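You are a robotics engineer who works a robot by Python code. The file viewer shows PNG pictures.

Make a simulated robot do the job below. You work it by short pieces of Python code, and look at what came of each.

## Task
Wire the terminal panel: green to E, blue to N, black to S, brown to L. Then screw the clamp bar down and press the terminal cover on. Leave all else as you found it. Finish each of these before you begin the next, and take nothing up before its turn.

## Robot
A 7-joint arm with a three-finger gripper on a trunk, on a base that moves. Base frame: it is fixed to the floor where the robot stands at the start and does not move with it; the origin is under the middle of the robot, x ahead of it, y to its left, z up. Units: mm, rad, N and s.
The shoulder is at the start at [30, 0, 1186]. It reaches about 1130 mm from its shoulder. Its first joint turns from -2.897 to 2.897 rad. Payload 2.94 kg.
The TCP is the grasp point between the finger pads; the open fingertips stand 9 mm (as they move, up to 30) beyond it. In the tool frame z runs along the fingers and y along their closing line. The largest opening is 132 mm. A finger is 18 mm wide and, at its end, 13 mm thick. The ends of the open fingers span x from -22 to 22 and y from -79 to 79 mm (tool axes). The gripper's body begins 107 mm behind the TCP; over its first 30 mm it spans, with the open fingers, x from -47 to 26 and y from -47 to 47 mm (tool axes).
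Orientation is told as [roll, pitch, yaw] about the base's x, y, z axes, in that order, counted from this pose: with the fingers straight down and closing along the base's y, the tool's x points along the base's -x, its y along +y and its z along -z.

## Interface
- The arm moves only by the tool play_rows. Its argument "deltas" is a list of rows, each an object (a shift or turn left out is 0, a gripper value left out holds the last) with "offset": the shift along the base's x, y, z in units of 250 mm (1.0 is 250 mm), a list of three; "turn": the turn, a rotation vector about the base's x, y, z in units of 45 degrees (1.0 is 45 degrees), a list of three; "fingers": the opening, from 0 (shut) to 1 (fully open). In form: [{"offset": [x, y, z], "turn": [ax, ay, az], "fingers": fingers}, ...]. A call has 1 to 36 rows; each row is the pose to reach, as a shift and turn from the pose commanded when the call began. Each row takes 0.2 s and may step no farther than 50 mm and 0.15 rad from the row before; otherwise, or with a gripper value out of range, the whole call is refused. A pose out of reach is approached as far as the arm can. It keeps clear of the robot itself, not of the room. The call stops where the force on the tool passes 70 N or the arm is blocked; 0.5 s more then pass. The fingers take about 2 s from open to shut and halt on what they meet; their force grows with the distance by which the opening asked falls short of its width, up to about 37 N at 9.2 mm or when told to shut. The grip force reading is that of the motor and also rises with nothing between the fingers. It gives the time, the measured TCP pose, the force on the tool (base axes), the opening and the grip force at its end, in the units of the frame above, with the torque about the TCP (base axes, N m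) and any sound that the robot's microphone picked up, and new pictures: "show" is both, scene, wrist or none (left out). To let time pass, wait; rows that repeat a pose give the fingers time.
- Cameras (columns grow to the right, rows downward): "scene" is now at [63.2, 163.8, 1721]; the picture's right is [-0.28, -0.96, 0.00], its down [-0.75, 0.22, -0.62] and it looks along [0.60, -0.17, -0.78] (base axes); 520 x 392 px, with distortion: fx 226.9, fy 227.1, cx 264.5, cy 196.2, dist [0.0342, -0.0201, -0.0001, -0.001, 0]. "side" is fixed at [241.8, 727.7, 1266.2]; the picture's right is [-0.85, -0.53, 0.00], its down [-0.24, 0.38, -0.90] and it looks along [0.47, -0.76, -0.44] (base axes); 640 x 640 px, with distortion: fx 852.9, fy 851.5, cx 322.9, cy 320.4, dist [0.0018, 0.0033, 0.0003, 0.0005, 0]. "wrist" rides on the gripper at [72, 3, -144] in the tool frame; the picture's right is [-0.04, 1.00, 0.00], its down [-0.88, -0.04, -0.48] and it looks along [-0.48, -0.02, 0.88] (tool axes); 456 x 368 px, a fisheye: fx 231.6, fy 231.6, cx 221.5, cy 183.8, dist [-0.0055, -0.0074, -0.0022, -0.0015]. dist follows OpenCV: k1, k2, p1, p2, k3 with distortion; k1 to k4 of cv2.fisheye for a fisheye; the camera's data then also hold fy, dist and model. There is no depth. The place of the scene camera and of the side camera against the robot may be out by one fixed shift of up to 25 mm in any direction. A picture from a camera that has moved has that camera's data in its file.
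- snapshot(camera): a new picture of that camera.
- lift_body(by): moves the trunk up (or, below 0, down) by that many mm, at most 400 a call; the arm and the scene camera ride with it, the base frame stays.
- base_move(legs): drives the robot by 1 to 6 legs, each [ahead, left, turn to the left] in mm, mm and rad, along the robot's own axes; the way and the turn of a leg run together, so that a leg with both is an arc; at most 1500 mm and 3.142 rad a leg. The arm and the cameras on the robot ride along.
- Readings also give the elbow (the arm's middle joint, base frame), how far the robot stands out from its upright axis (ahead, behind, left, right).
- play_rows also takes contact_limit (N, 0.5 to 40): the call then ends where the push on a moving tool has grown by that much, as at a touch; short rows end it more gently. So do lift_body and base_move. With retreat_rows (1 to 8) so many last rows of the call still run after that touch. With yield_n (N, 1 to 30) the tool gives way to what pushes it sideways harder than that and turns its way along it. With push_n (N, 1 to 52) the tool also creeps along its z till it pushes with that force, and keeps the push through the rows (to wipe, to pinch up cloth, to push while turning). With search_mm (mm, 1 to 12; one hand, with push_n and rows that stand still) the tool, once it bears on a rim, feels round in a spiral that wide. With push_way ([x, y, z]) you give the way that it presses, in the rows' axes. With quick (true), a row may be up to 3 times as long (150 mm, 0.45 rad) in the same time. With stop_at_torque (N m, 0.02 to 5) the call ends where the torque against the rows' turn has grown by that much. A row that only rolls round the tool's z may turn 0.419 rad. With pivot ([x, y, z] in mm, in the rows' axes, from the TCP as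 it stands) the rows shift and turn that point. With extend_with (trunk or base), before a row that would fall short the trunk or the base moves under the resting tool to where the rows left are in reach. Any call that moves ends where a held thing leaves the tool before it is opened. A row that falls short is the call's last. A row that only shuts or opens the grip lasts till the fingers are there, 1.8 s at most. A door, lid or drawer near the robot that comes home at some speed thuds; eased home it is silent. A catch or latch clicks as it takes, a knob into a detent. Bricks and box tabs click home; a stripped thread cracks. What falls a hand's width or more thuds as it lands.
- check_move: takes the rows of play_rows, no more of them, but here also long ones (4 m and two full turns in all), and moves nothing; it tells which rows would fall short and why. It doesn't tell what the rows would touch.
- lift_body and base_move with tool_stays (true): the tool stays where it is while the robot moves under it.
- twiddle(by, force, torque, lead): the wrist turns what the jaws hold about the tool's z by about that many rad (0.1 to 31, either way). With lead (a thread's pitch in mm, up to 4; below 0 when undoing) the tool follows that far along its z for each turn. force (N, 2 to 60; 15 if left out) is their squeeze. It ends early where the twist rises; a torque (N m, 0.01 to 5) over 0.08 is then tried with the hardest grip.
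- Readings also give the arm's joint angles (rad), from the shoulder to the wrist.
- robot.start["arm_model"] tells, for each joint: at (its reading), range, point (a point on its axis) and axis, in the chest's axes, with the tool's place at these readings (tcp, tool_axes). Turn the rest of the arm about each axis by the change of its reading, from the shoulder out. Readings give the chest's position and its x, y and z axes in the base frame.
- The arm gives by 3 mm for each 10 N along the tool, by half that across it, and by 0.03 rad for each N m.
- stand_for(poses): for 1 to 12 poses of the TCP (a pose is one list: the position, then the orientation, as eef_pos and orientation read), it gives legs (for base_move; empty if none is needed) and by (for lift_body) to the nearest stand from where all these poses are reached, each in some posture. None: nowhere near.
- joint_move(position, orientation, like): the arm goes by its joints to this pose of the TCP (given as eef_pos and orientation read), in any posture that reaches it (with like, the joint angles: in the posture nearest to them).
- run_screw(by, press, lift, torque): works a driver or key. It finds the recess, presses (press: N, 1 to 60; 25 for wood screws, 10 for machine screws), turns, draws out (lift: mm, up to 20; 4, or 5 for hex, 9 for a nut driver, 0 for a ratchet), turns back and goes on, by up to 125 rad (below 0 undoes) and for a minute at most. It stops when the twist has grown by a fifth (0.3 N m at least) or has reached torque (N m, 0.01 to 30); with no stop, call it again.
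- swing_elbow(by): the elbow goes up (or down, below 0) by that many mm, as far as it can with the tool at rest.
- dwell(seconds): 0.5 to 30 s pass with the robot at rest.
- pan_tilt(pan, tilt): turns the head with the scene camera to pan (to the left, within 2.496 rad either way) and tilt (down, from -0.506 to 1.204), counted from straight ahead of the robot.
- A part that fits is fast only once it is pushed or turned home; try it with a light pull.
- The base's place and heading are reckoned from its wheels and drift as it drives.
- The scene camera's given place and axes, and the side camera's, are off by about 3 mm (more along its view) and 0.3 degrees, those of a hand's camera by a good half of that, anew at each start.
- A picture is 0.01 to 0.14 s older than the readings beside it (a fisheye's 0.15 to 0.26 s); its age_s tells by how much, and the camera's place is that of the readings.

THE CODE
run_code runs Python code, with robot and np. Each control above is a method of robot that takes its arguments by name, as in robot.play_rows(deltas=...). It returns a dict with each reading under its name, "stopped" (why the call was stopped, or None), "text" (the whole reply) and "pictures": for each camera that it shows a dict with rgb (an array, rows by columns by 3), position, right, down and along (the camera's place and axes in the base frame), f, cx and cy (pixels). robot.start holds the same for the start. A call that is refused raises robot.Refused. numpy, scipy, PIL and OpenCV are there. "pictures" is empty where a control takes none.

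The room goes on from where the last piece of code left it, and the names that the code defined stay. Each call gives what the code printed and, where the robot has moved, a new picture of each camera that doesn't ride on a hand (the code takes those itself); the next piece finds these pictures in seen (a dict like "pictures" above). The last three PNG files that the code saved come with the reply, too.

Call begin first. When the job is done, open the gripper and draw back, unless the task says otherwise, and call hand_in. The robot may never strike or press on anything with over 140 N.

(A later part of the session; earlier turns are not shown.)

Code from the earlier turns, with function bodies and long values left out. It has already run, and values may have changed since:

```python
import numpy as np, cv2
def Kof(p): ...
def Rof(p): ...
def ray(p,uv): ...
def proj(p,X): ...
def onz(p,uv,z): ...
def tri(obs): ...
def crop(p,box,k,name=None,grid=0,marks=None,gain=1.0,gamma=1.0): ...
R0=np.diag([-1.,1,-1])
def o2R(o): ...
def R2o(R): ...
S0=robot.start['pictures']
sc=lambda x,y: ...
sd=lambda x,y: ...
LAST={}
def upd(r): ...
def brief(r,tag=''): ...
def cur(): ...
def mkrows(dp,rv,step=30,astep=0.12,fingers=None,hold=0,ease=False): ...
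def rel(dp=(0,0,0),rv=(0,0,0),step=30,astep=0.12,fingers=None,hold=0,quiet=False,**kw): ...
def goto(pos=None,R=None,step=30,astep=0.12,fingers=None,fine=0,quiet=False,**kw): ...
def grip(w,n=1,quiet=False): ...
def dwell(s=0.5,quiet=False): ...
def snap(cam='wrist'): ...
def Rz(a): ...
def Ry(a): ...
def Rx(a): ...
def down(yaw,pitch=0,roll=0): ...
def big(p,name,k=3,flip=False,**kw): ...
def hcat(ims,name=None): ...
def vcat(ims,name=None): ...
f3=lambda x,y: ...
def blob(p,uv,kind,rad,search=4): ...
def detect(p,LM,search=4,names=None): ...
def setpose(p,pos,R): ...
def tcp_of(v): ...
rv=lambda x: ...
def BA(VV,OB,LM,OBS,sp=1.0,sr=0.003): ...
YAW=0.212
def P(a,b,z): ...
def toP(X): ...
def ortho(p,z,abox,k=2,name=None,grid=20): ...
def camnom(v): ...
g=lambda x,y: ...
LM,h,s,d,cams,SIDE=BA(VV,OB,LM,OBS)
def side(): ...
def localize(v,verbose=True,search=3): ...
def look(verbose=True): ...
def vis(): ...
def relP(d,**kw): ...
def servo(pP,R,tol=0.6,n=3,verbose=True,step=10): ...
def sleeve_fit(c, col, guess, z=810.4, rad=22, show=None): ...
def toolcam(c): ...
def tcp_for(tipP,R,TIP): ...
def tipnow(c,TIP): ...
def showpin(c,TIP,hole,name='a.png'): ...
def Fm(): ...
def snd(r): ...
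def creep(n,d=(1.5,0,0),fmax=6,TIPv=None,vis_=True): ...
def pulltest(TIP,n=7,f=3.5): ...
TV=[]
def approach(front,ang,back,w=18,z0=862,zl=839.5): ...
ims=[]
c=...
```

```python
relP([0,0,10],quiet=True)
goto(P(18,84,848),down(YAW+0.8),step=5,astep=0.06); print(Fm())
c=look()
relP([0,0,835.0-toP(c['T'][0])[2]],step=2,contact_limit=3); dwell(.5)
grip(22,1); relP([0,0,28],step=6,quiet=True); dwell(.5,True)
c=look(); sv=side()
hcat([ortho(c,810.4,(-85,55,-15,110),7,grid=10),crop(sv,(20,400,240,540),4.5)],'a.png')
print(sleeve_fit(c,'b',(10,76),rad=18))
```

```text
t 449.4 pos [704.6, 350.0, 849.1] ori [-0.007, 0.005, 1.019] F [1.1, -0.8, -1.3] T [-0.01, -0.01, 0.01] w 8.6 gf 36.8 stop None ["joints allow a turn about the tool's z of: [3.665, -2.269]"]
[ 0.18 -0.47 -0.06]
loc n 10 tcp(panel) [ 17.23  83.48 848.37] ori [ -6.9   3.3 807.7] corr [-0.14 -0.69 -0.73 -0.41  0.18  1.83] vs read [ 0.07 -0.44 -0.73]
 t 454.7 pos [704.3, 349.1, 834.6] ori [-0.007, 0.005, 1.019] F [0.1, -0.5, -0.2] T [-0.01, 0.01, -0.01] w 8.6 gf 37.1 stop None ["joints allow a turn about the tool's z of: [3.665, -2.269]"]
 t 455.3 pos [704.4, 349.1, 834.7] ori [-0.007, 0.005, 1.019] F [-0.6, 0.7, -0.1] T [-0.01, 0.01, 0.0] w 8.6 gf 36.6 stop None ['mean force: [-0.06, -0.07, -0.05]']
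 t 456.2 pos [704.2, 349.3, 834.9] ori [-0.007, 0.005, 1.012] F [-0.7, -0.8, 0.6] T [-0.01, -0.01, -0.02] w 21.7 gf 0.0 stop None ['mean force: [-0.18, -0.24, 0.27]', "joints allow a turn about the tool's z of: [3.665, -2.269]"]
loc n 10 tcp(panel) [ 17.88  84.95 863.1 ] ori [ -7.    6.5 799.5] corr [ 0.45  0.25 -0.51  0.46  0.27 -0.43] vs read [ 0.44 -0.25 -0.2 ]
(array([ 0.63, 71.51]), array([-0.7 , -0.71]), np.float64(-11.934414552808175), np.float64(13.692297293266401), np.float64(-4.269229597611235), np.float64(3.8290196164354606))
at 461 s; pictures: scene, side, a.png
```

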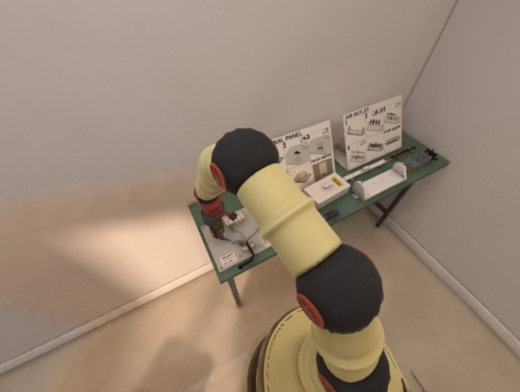

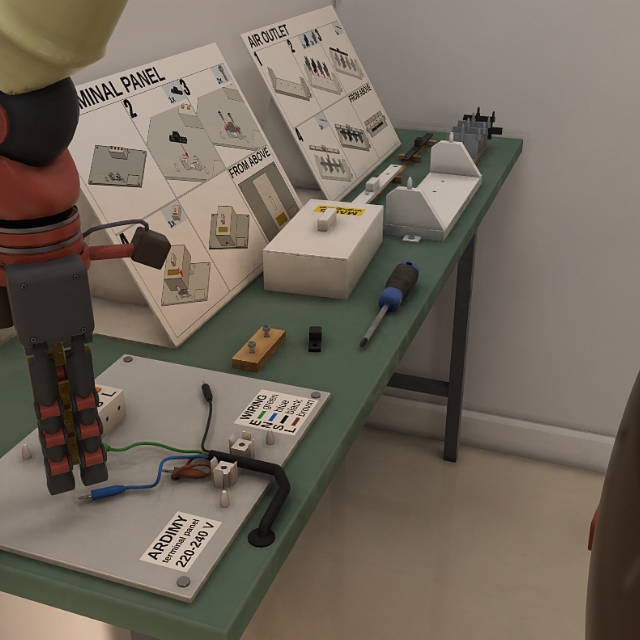

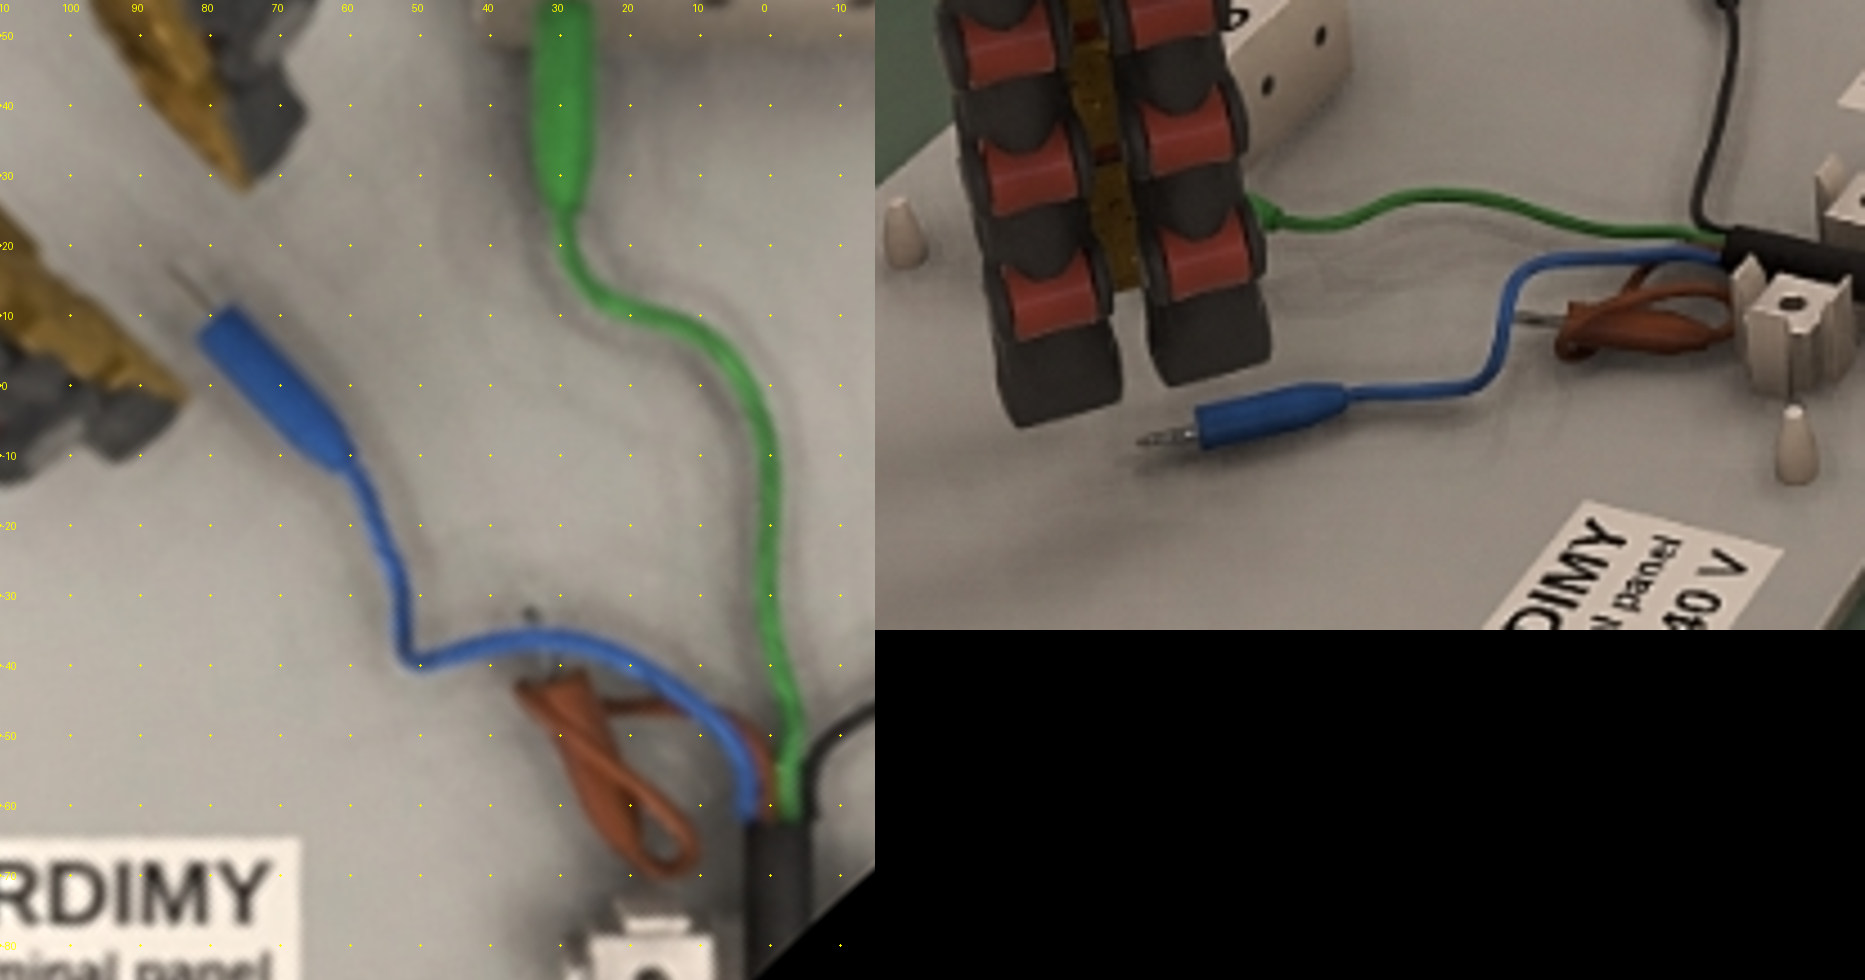

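```python
def ortho_tri(c,ab,sv,uv,z=810.4):
    X,res=tri([(c,proj(c,P(ab[0],ab[1],z))),(sv,uv)]); return toP(X),res
print(ortho_tri(c,(9.0,78.3),sv,(91.7,494.4)),ortho_tri(c,(-10.3,60.5),sv,(124.4,487.5)),ortho_tri(c,(17.5,86),sv,(77.7,497.7)))
c=approach((8.9,78.2),0.775,22)
crop(c,(150,70,290,220),8,'a.png')
print(sleeve_fit(c,'b',(0,70),rad=18))
```

```text
(array([  8.75,  78.1 , 811.21]), [array([ 0. , -0.1]), array([-0.1, -0. ])]) (array([-10.75,  60.24, 810.47]), [array([ 0.1, -0.6]), array([-0.6, -0. ])]) (array([ 17.16,  85.74, 811.24]), [array([ 0. , -0.1]), array([-0.2, -0. ])])
servo n 12 at [ -6.33  62.5  861.82] err [ 0.28 -0.09 -0.18] rot err [-0.9  0.7 -1.2] iters 1
servo n 12 at [ -6.13  62.3  838.99] err [ 0.47 -0.29 -0.51] rot err [-0.5  1.1 -0.9] iters 2
(array([-0.56, 70.93]), array([-0.72, -0.7 ]), np.float64(-14.315681235840708), np.float64(15.409938760200685), np.float64(-3.9748701262942054), np.float64(4.020404191533287))
at 483 s; pictures: scene, side, a.png
```

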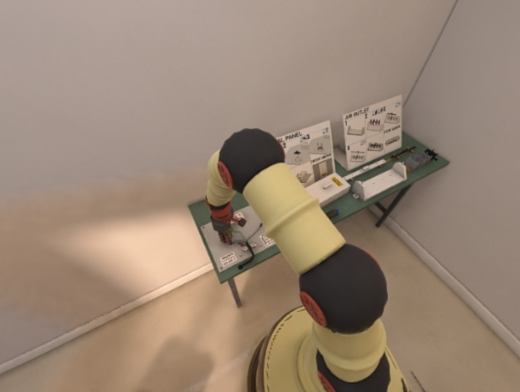

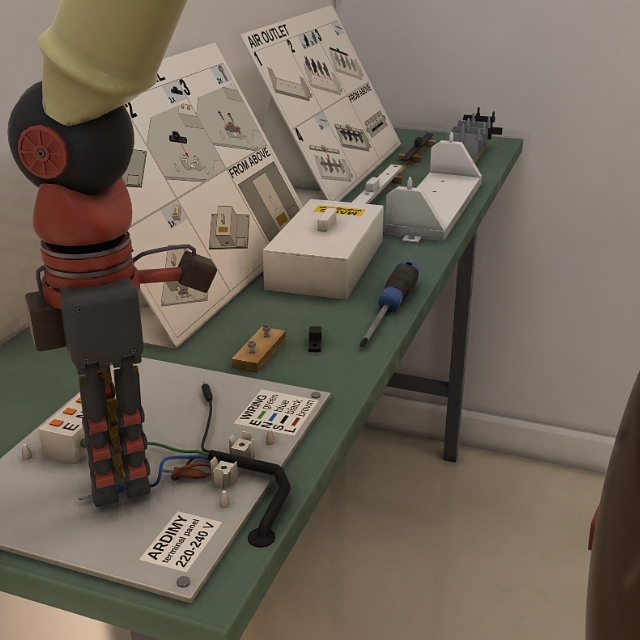

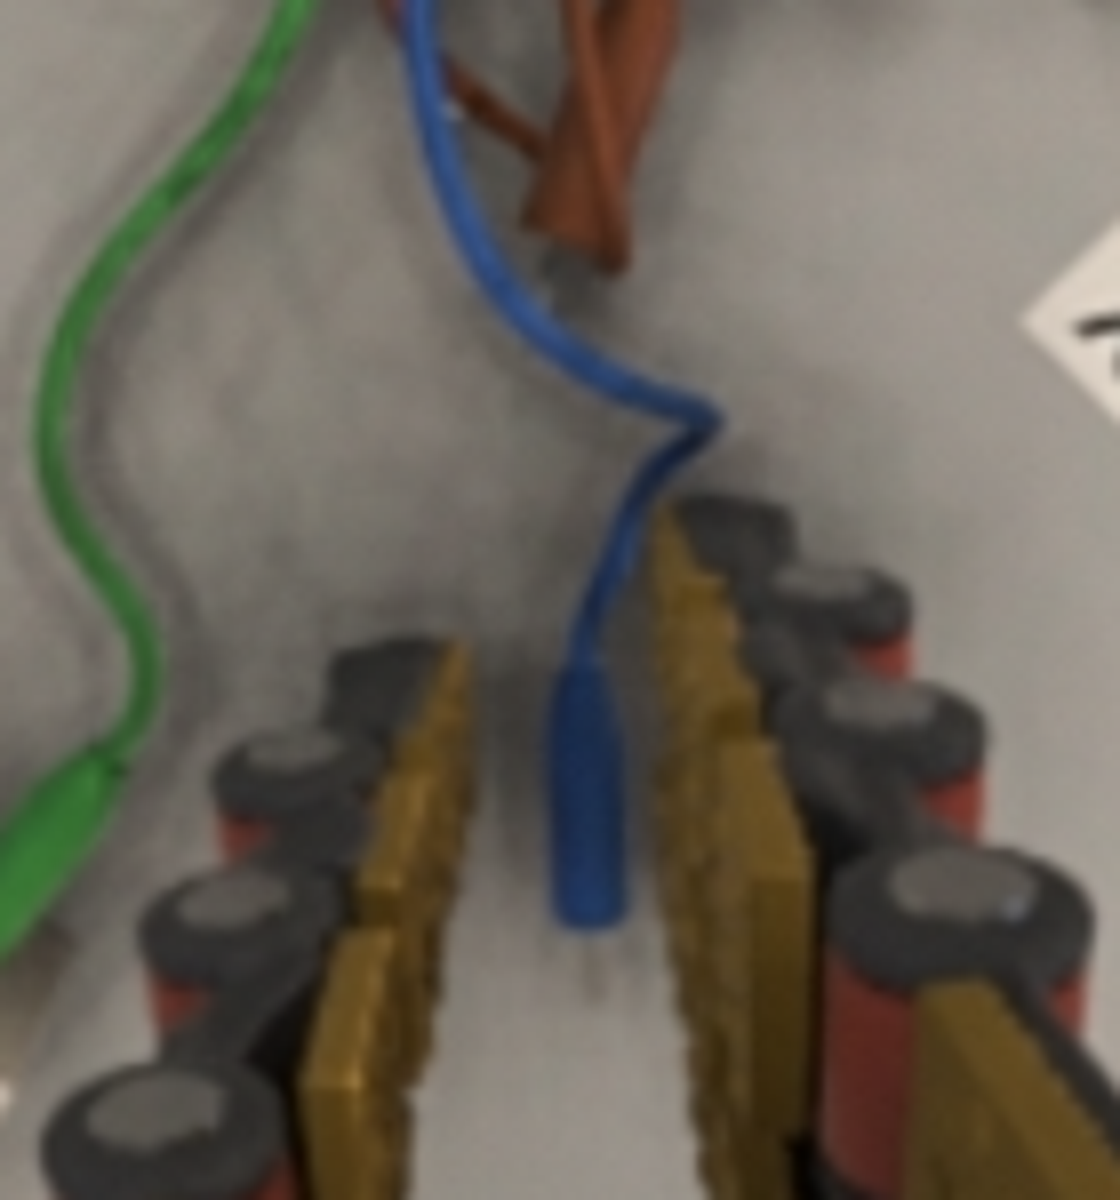

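```python
relP([-1.4+0.4,1.4+0.4,0],quiet=True)
r=relP([0,0,-4.5],step=1,contact_limit=3); dwell(.5)
c=look(); a0=crop(c,(180,110,260,220),7)
grip(0,1); dwell(.5,True); cg=look(); a1=crop(cg,(180,110,260,220),7)
relP([0,0,14],step=3,quiet=True); dwell(.5); c=look(); sv=side()
hcat([a0,a1,crop(c,(180,110,260,220),7)],'a.png')
p,R=c['T']; TIP=np.array([-32,0,23.6]); showpin(c,TIP,'hN','b.png')
```

```text
t 488.6 pos [684.6, 325.4, 834.7] ori [0.0, -0.002, 0.989] F [-0.5, -0.7, 1.0] T [0.0, 0.02, 0.04] w 18.1 gf 0.0 stop None ["joints allow a turn about the tool's z of: [3.665, -2.269]"]
 t 489.1 pos [684.6, 325.4, 834.7] ori [0.0, 0.0, 0.989] F [-0.8, -0.4, 1.1] T [-0.01, 0.02, -0.03] w 18.1 gf 0.0 stop None ['mean force: [-0.47, -0.43, 1.15]']
loc n 12 tcp(panel) [ -7.3   63.62 834.85] ori [  1.4  -0.4 776.1] corr [ 0.33 -0.94 -0.12  0.01 -0.44 -0.4 ] vs read [ 0.09 -0.32  0.15]
 t 491.9 pos [684.3, 325.3, 833.2] ori [-0.002, 0.002, 0.987] F [-0.5, 1.1, 0.3] T [-0.01, -0.01, 0.01] w 8.0 gf 29.9 stop None ['mean force: [-0.17, -0.21, 1.34]', "joints allow a turn about the tool's z of: [3.665, -2.269]"]
loc n 12 tcp(panel) [ -7.11  63.75 834.13] ori [  1.2   2.9 776.1] corr [ 0.04 -0.29 -0.2   0.47  0.02 -0.2 ] vs read [ 0.6  -0.16  0.83]
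 t 496.1 pos [685.1, 324.8, 846.7] ori [-0.002, 0.002, 0.987] F [0.5, -0.3, -1.1] T [-0.01, 0.0, 0.01] w 8.0 gf 36.7 stop None ['mean force: [0.29, 0.05, -0.1]']
loc n 12 tcp(panel) [ -6.39  63.54 847.37] ori [  1.3   2.6 776. ] corr [-0.42 -0.23  0.5   0.09 -0.16 -0.13] vs read [0.63 0.29 0.67]
tip [ 16.38  85.94 823.69]
at 499 s; pictures: scene, side, a.png, b.png
```

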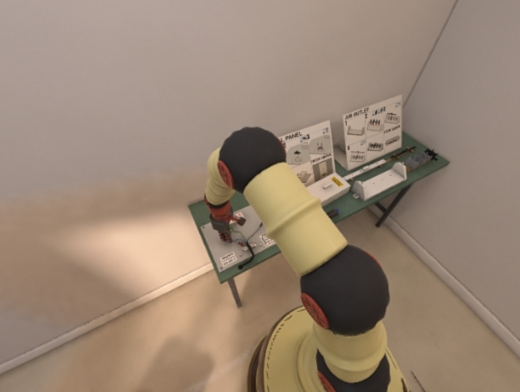

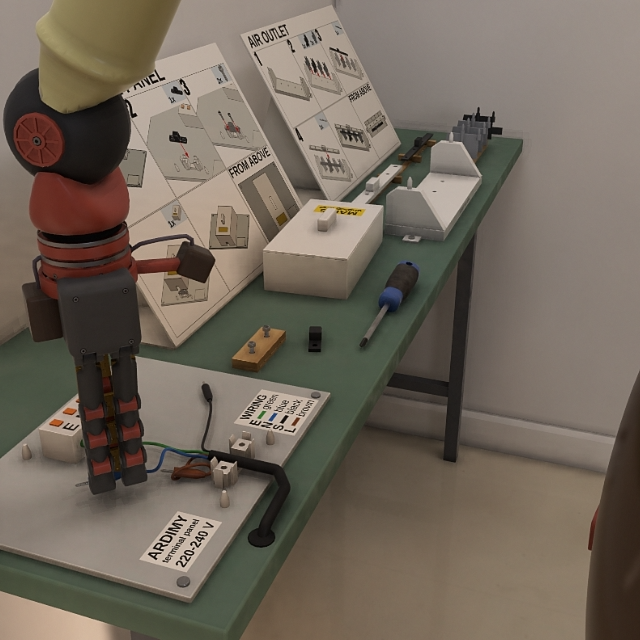

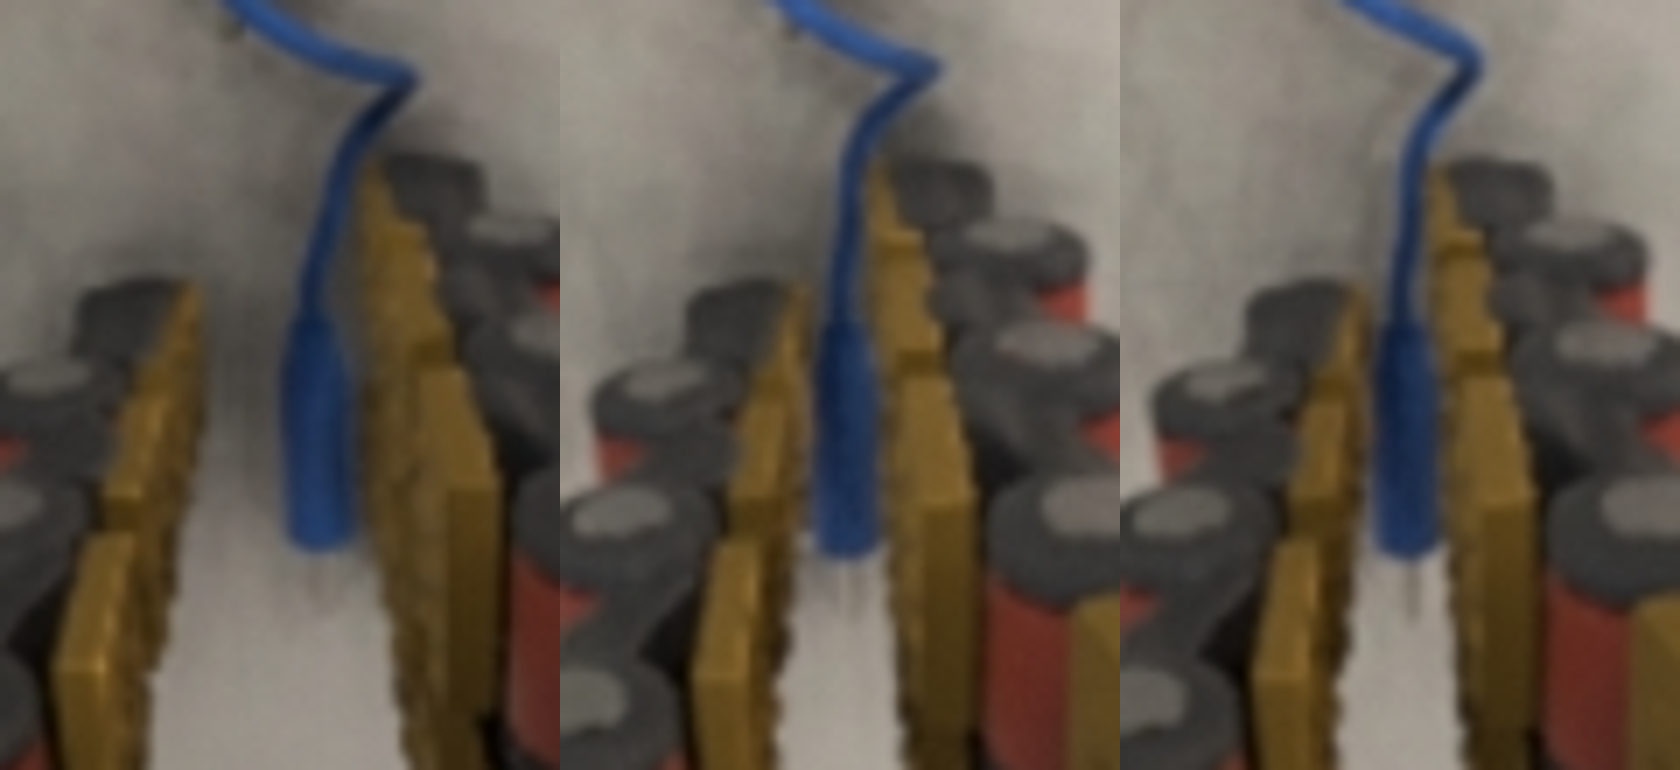

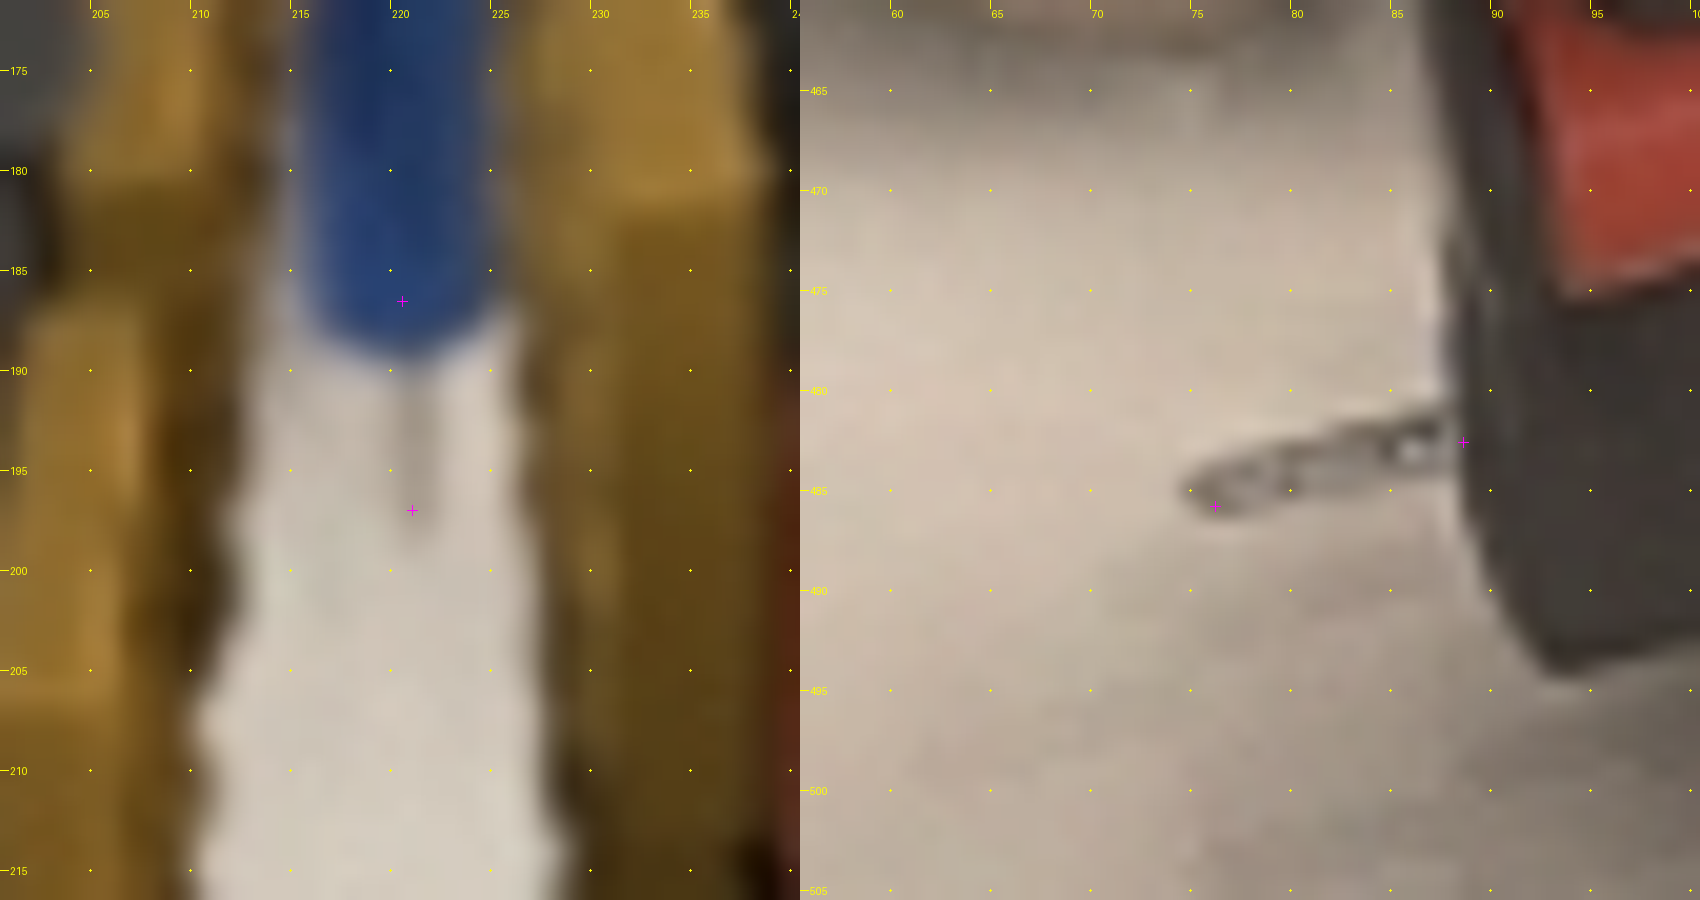

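```python
def intool(c,X): p,R=c['T']; return R.T@(X-p)
X,res=tri([(c,(221.2,198.6)),(SIDE,(74.6,485.2))]); TIP=intool(c,X); print(TIP,res)
Rn=Rz(YAW)@Rx(0.4)@Ry(0.03)@R0
t=tcp_for((40,10,822.3),Rn,TIP); print(t)
relP([0,0,11],quiet=True)
goto(P(t[0]-3,t[1],t[2]+17),Rn,step=6,astep=0.08); print(Fm()); c=look()
big(c,'b.png',3)
```

```text
[-33.11  -0.03  22.7 ] [array([-0. ,  0.1]), array([0.1, 0.1])]
[  7.58   0.8  844.12]
 t 505.3 pos [710.7, 264.7, 862.2] ori [0.404, 0.029, 0.225] F [0.5, -0.2, -0.2] T [0.07, -0.02, -0.04] w 8.0 gf 36.9 stop None ["joints allow a turn about the tool's z of: [3.665, -2.443]"]
[ 0.04  0.42 -0.31]
loc n 9 tcp(panel) [  5.29  -1.33 862.81] ori [404.   27.1  13.1] corr [ 0.3   0.36 -0.2  -0.29  0.66  0.21] vs read [ 0.44  0.47 -0.59]
at 506 s; pictures: scene, side, b.png
```

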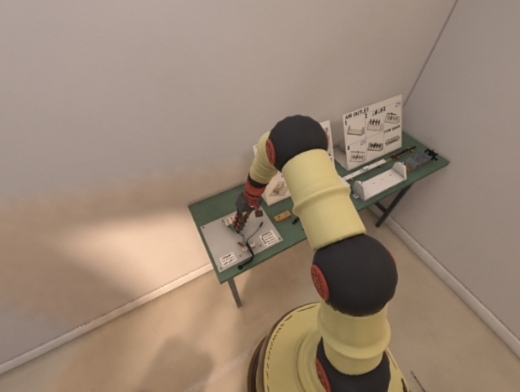

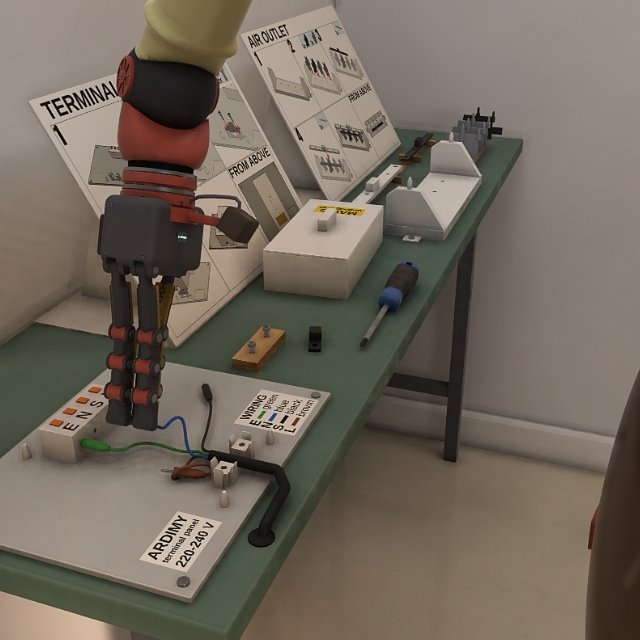

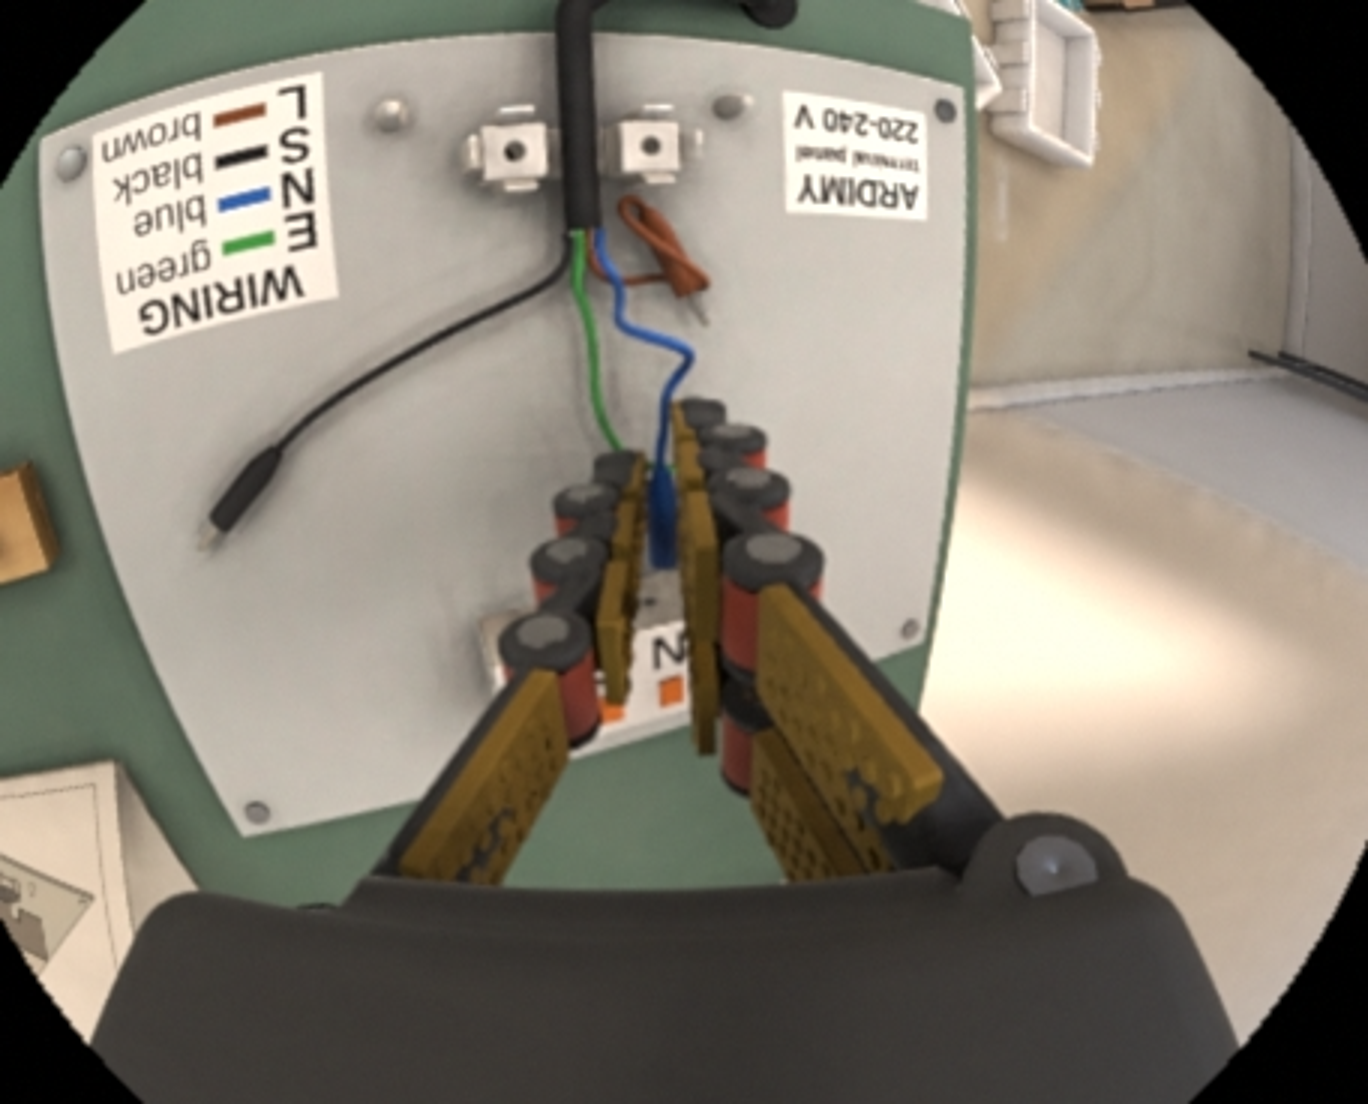

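```python
t=tcp_for((45,10,822.3),Rn,TIP)
relP([t[0]-5.29,t[1]+1.33,0],step=3,quiet=True)
relP([0,0,t[2]-862.8],step=2,contact_limit=5); print(Fm())
c=servo(t,Rn,tol=0.5,n=4); print(Fm()); showpin(c,TIP,'hN'); big(c,'b.png',3)
```

```text
t 512.3 pos [717.3, 268.5, 844.2] ori [0.404, 0.029, 0.226] F [-0.4, -0.7, 0.4] T [-0.03, -0.04, -0.01] w 8.0 gf 36.8 stop None ["joints allow a turn about the tool's z of: [3.665, -2.443]"]
[-0.26 -0.08 -0.14]
servo n 10 at [ 12.37   0.95 844.16] err [-0.21  0.15  0.04] rot err [-3.  -1.3 -1.3] iters 1
[ 0.16 -0.07 -0.04]
tip [ 44.76  10.26 822.35]
at 519 s; pictures: scene, side, a.png, b.png
```

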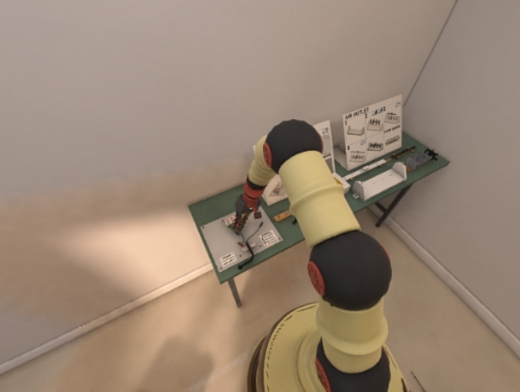

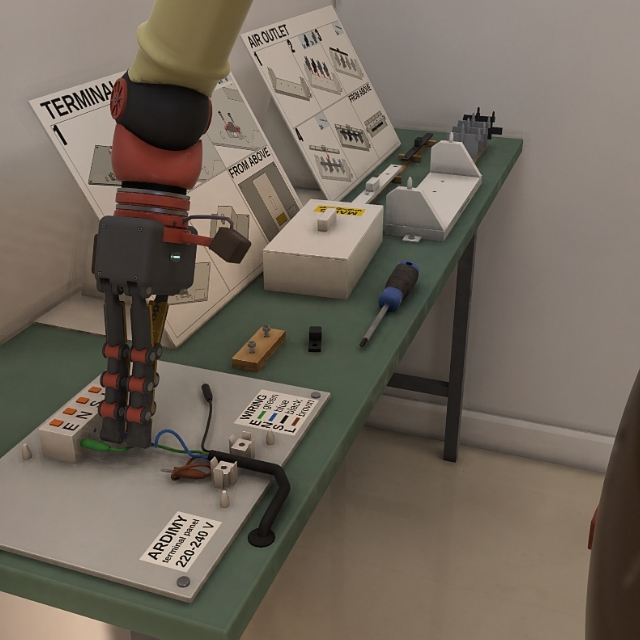

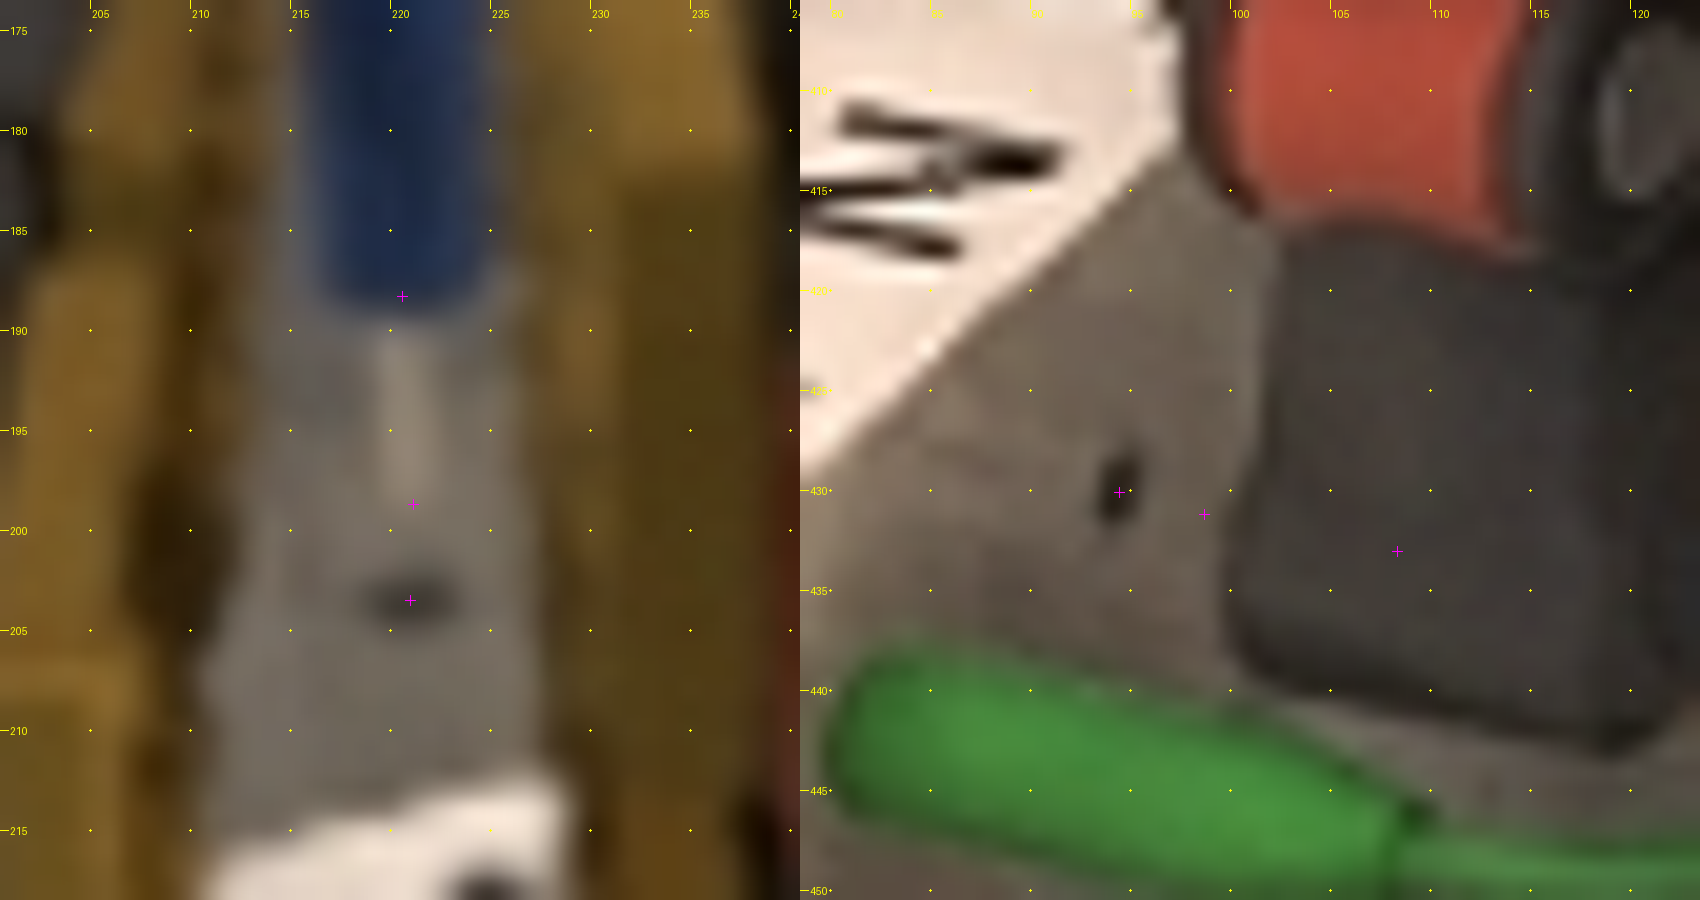

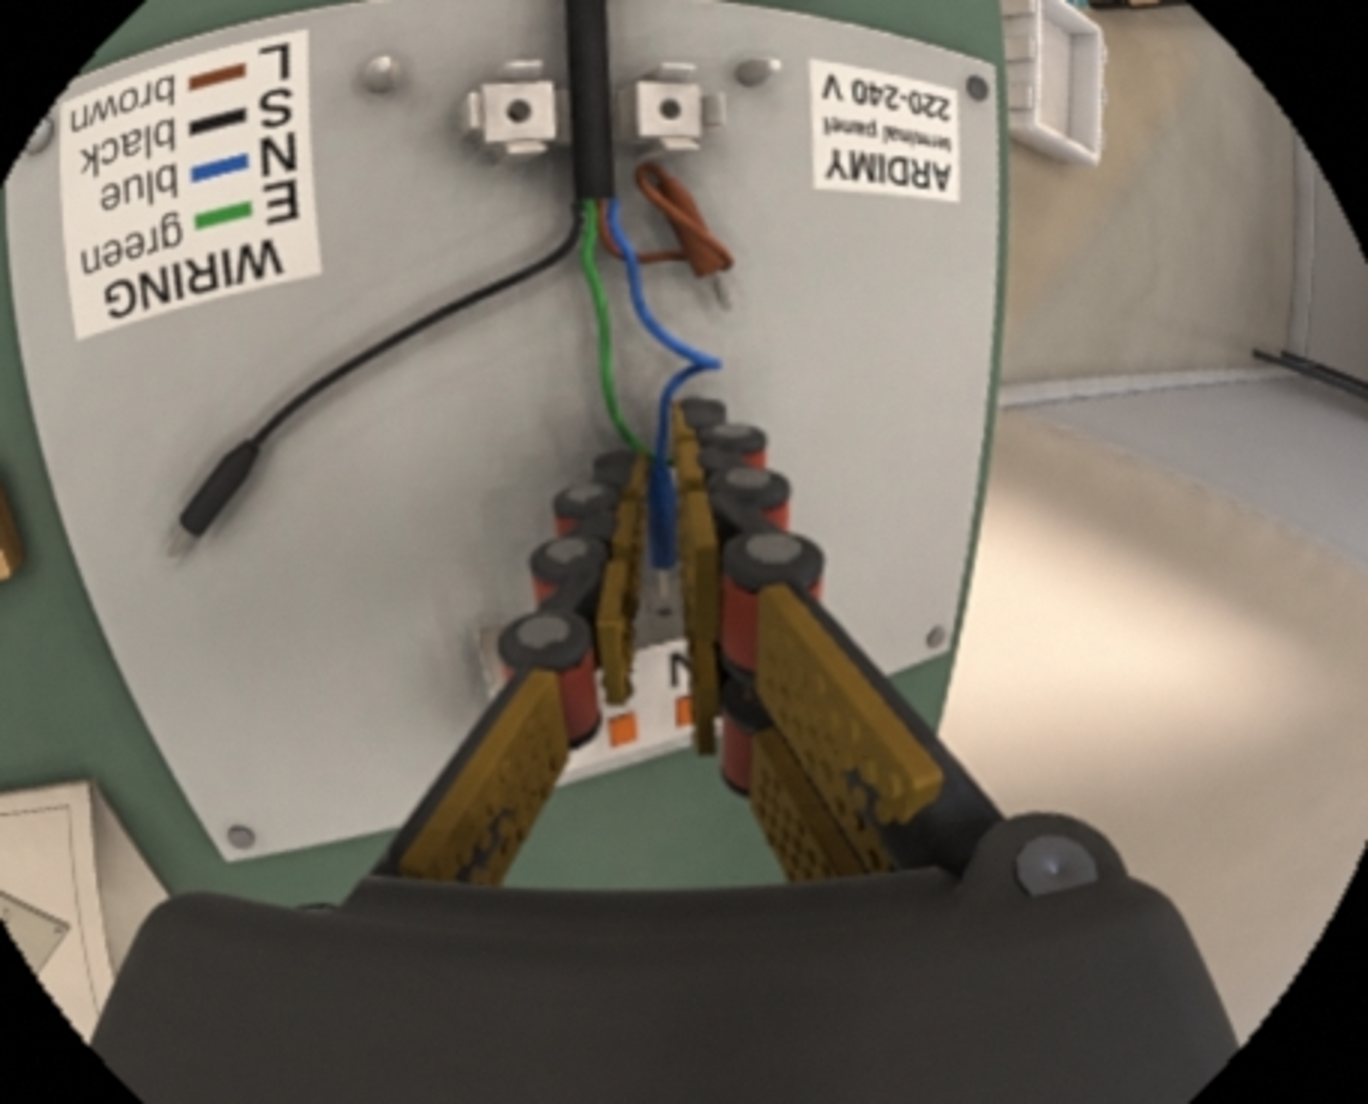

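```python
c=creep(7,fmax=5); showpin(c,TIP,'hN')
```

```text
tip [ 45.41  10.   821.67] F [-0.33  0.15  0.15] w 8.0 []
tip [ 48.29   9.96 822.12] F [ 0.31  0.16 -0.16] w 8.0 []
tip [ 49.25   9.65 821.96] F [0.25 0.37 0.  ] w 8.0 []
tip [ 51.5    9.9  822.65] F [-1.34  1.34  2.14] w 8.0 []
tip [ 52.33  10.02 822.4 ] F [-2.24 -0.11  2.79] w 8.0 []
tip [ 53.4    9.98 822.69] F [-2.77 -0.98  2.56] w 8.0 []
tip [ 54.42   9.99 822.65] F [-3.97 -0.73  3.3 ] w 8.0 []
tip [ 54.42   9.99 822.65]
at 549 s; pictures: scene, side, a.png
```

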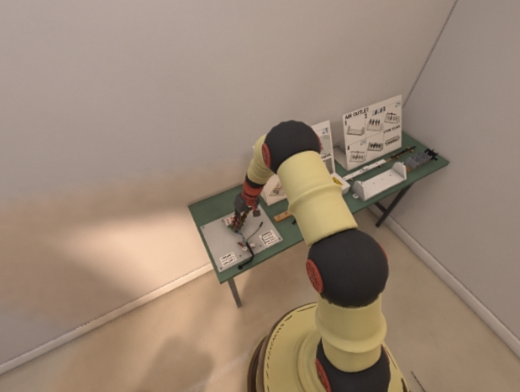

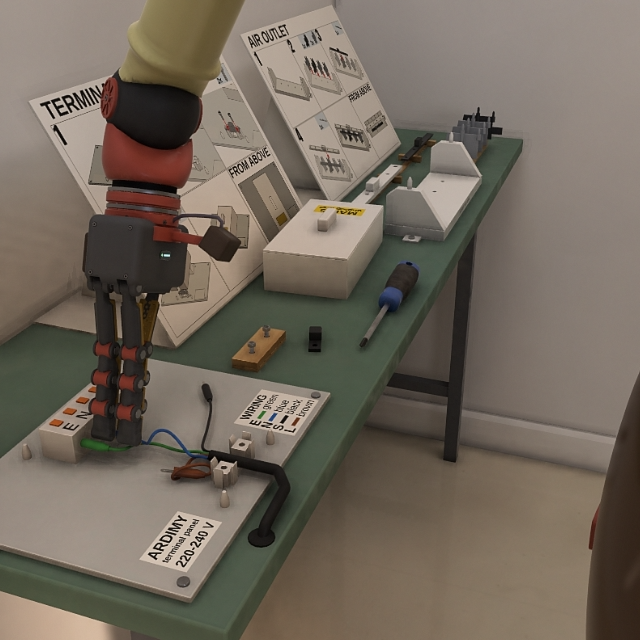

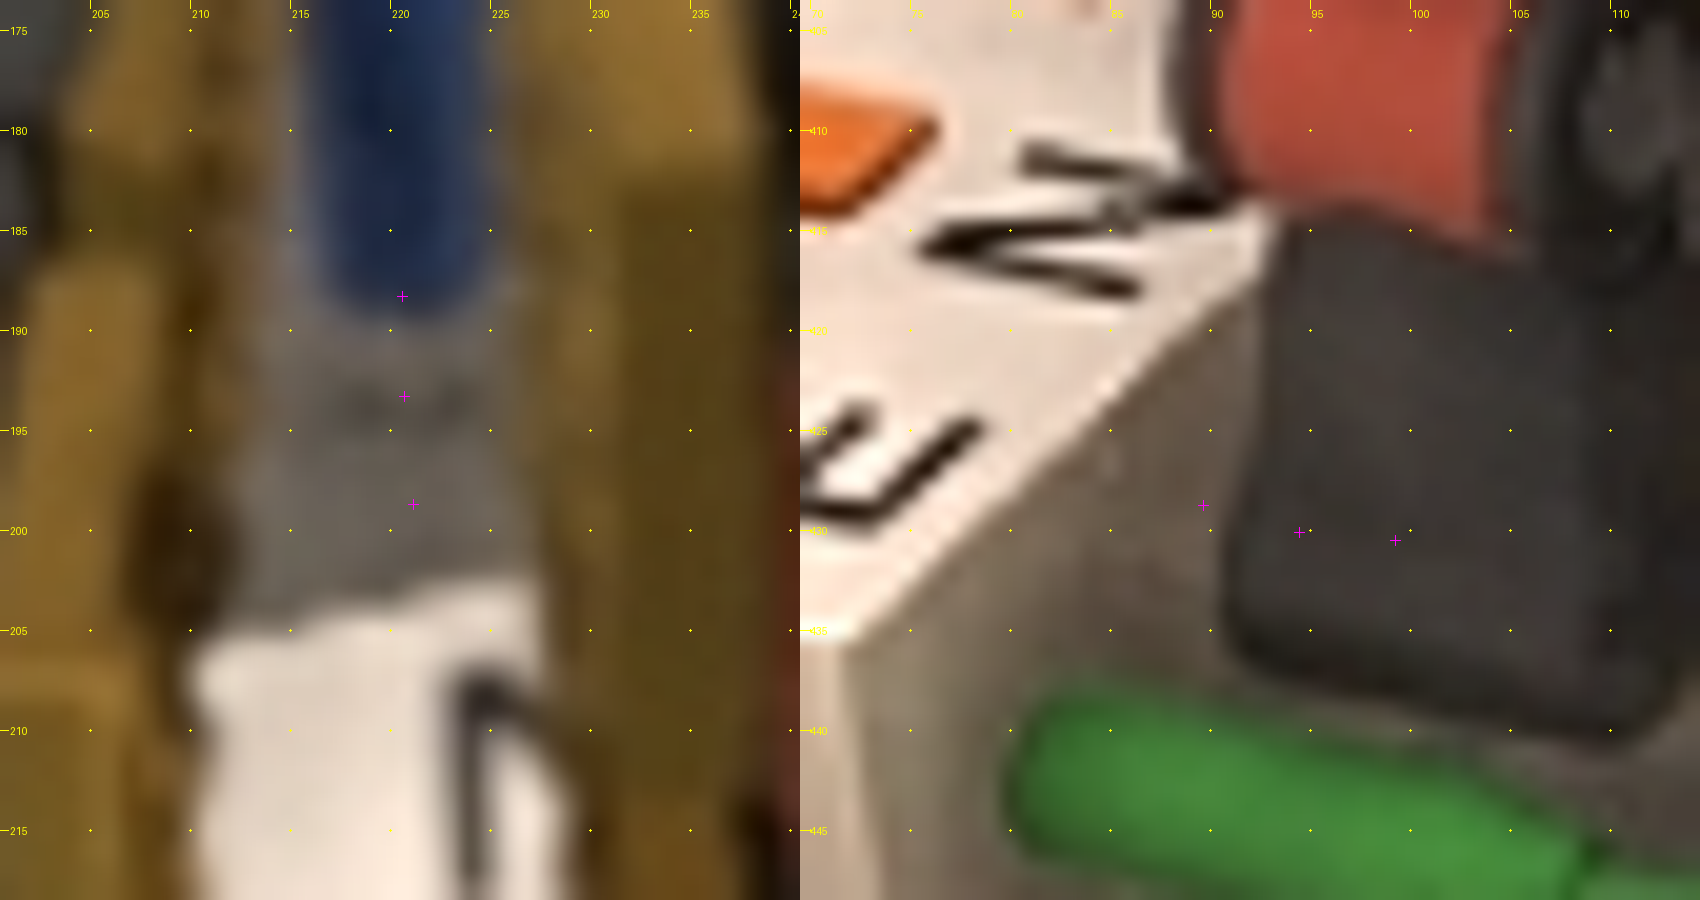

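```python
relP([0,0,0.6],quiet=True)
c=creep(7,d=(1.2,0,0),fmax=15); showpin(c,TIP,'hN')
```

```text
tip [ 55.12  10.03 822.68] F [-4.3  -0.14  0.97] w 8.0 []
tip [ 55.66  10.08 822.6 ] F [-5.73  0.46  1.62] w 8.0 []
tip [ 56.92  10.12 822.59] F [-8.26  0.01  3.54] w 8.0 []
tip [ 57.06  10.01 822.53] F [-8.19  1.47  3.89] w 8.0 []
tip [ 59.4   10.09 822.12] F [-6.    0.22  2.83] w 8.0 ['heard: snap']
tip [ 59.4   10.09 822.12]
at 572 s; pictures: scene, side, a.png
```

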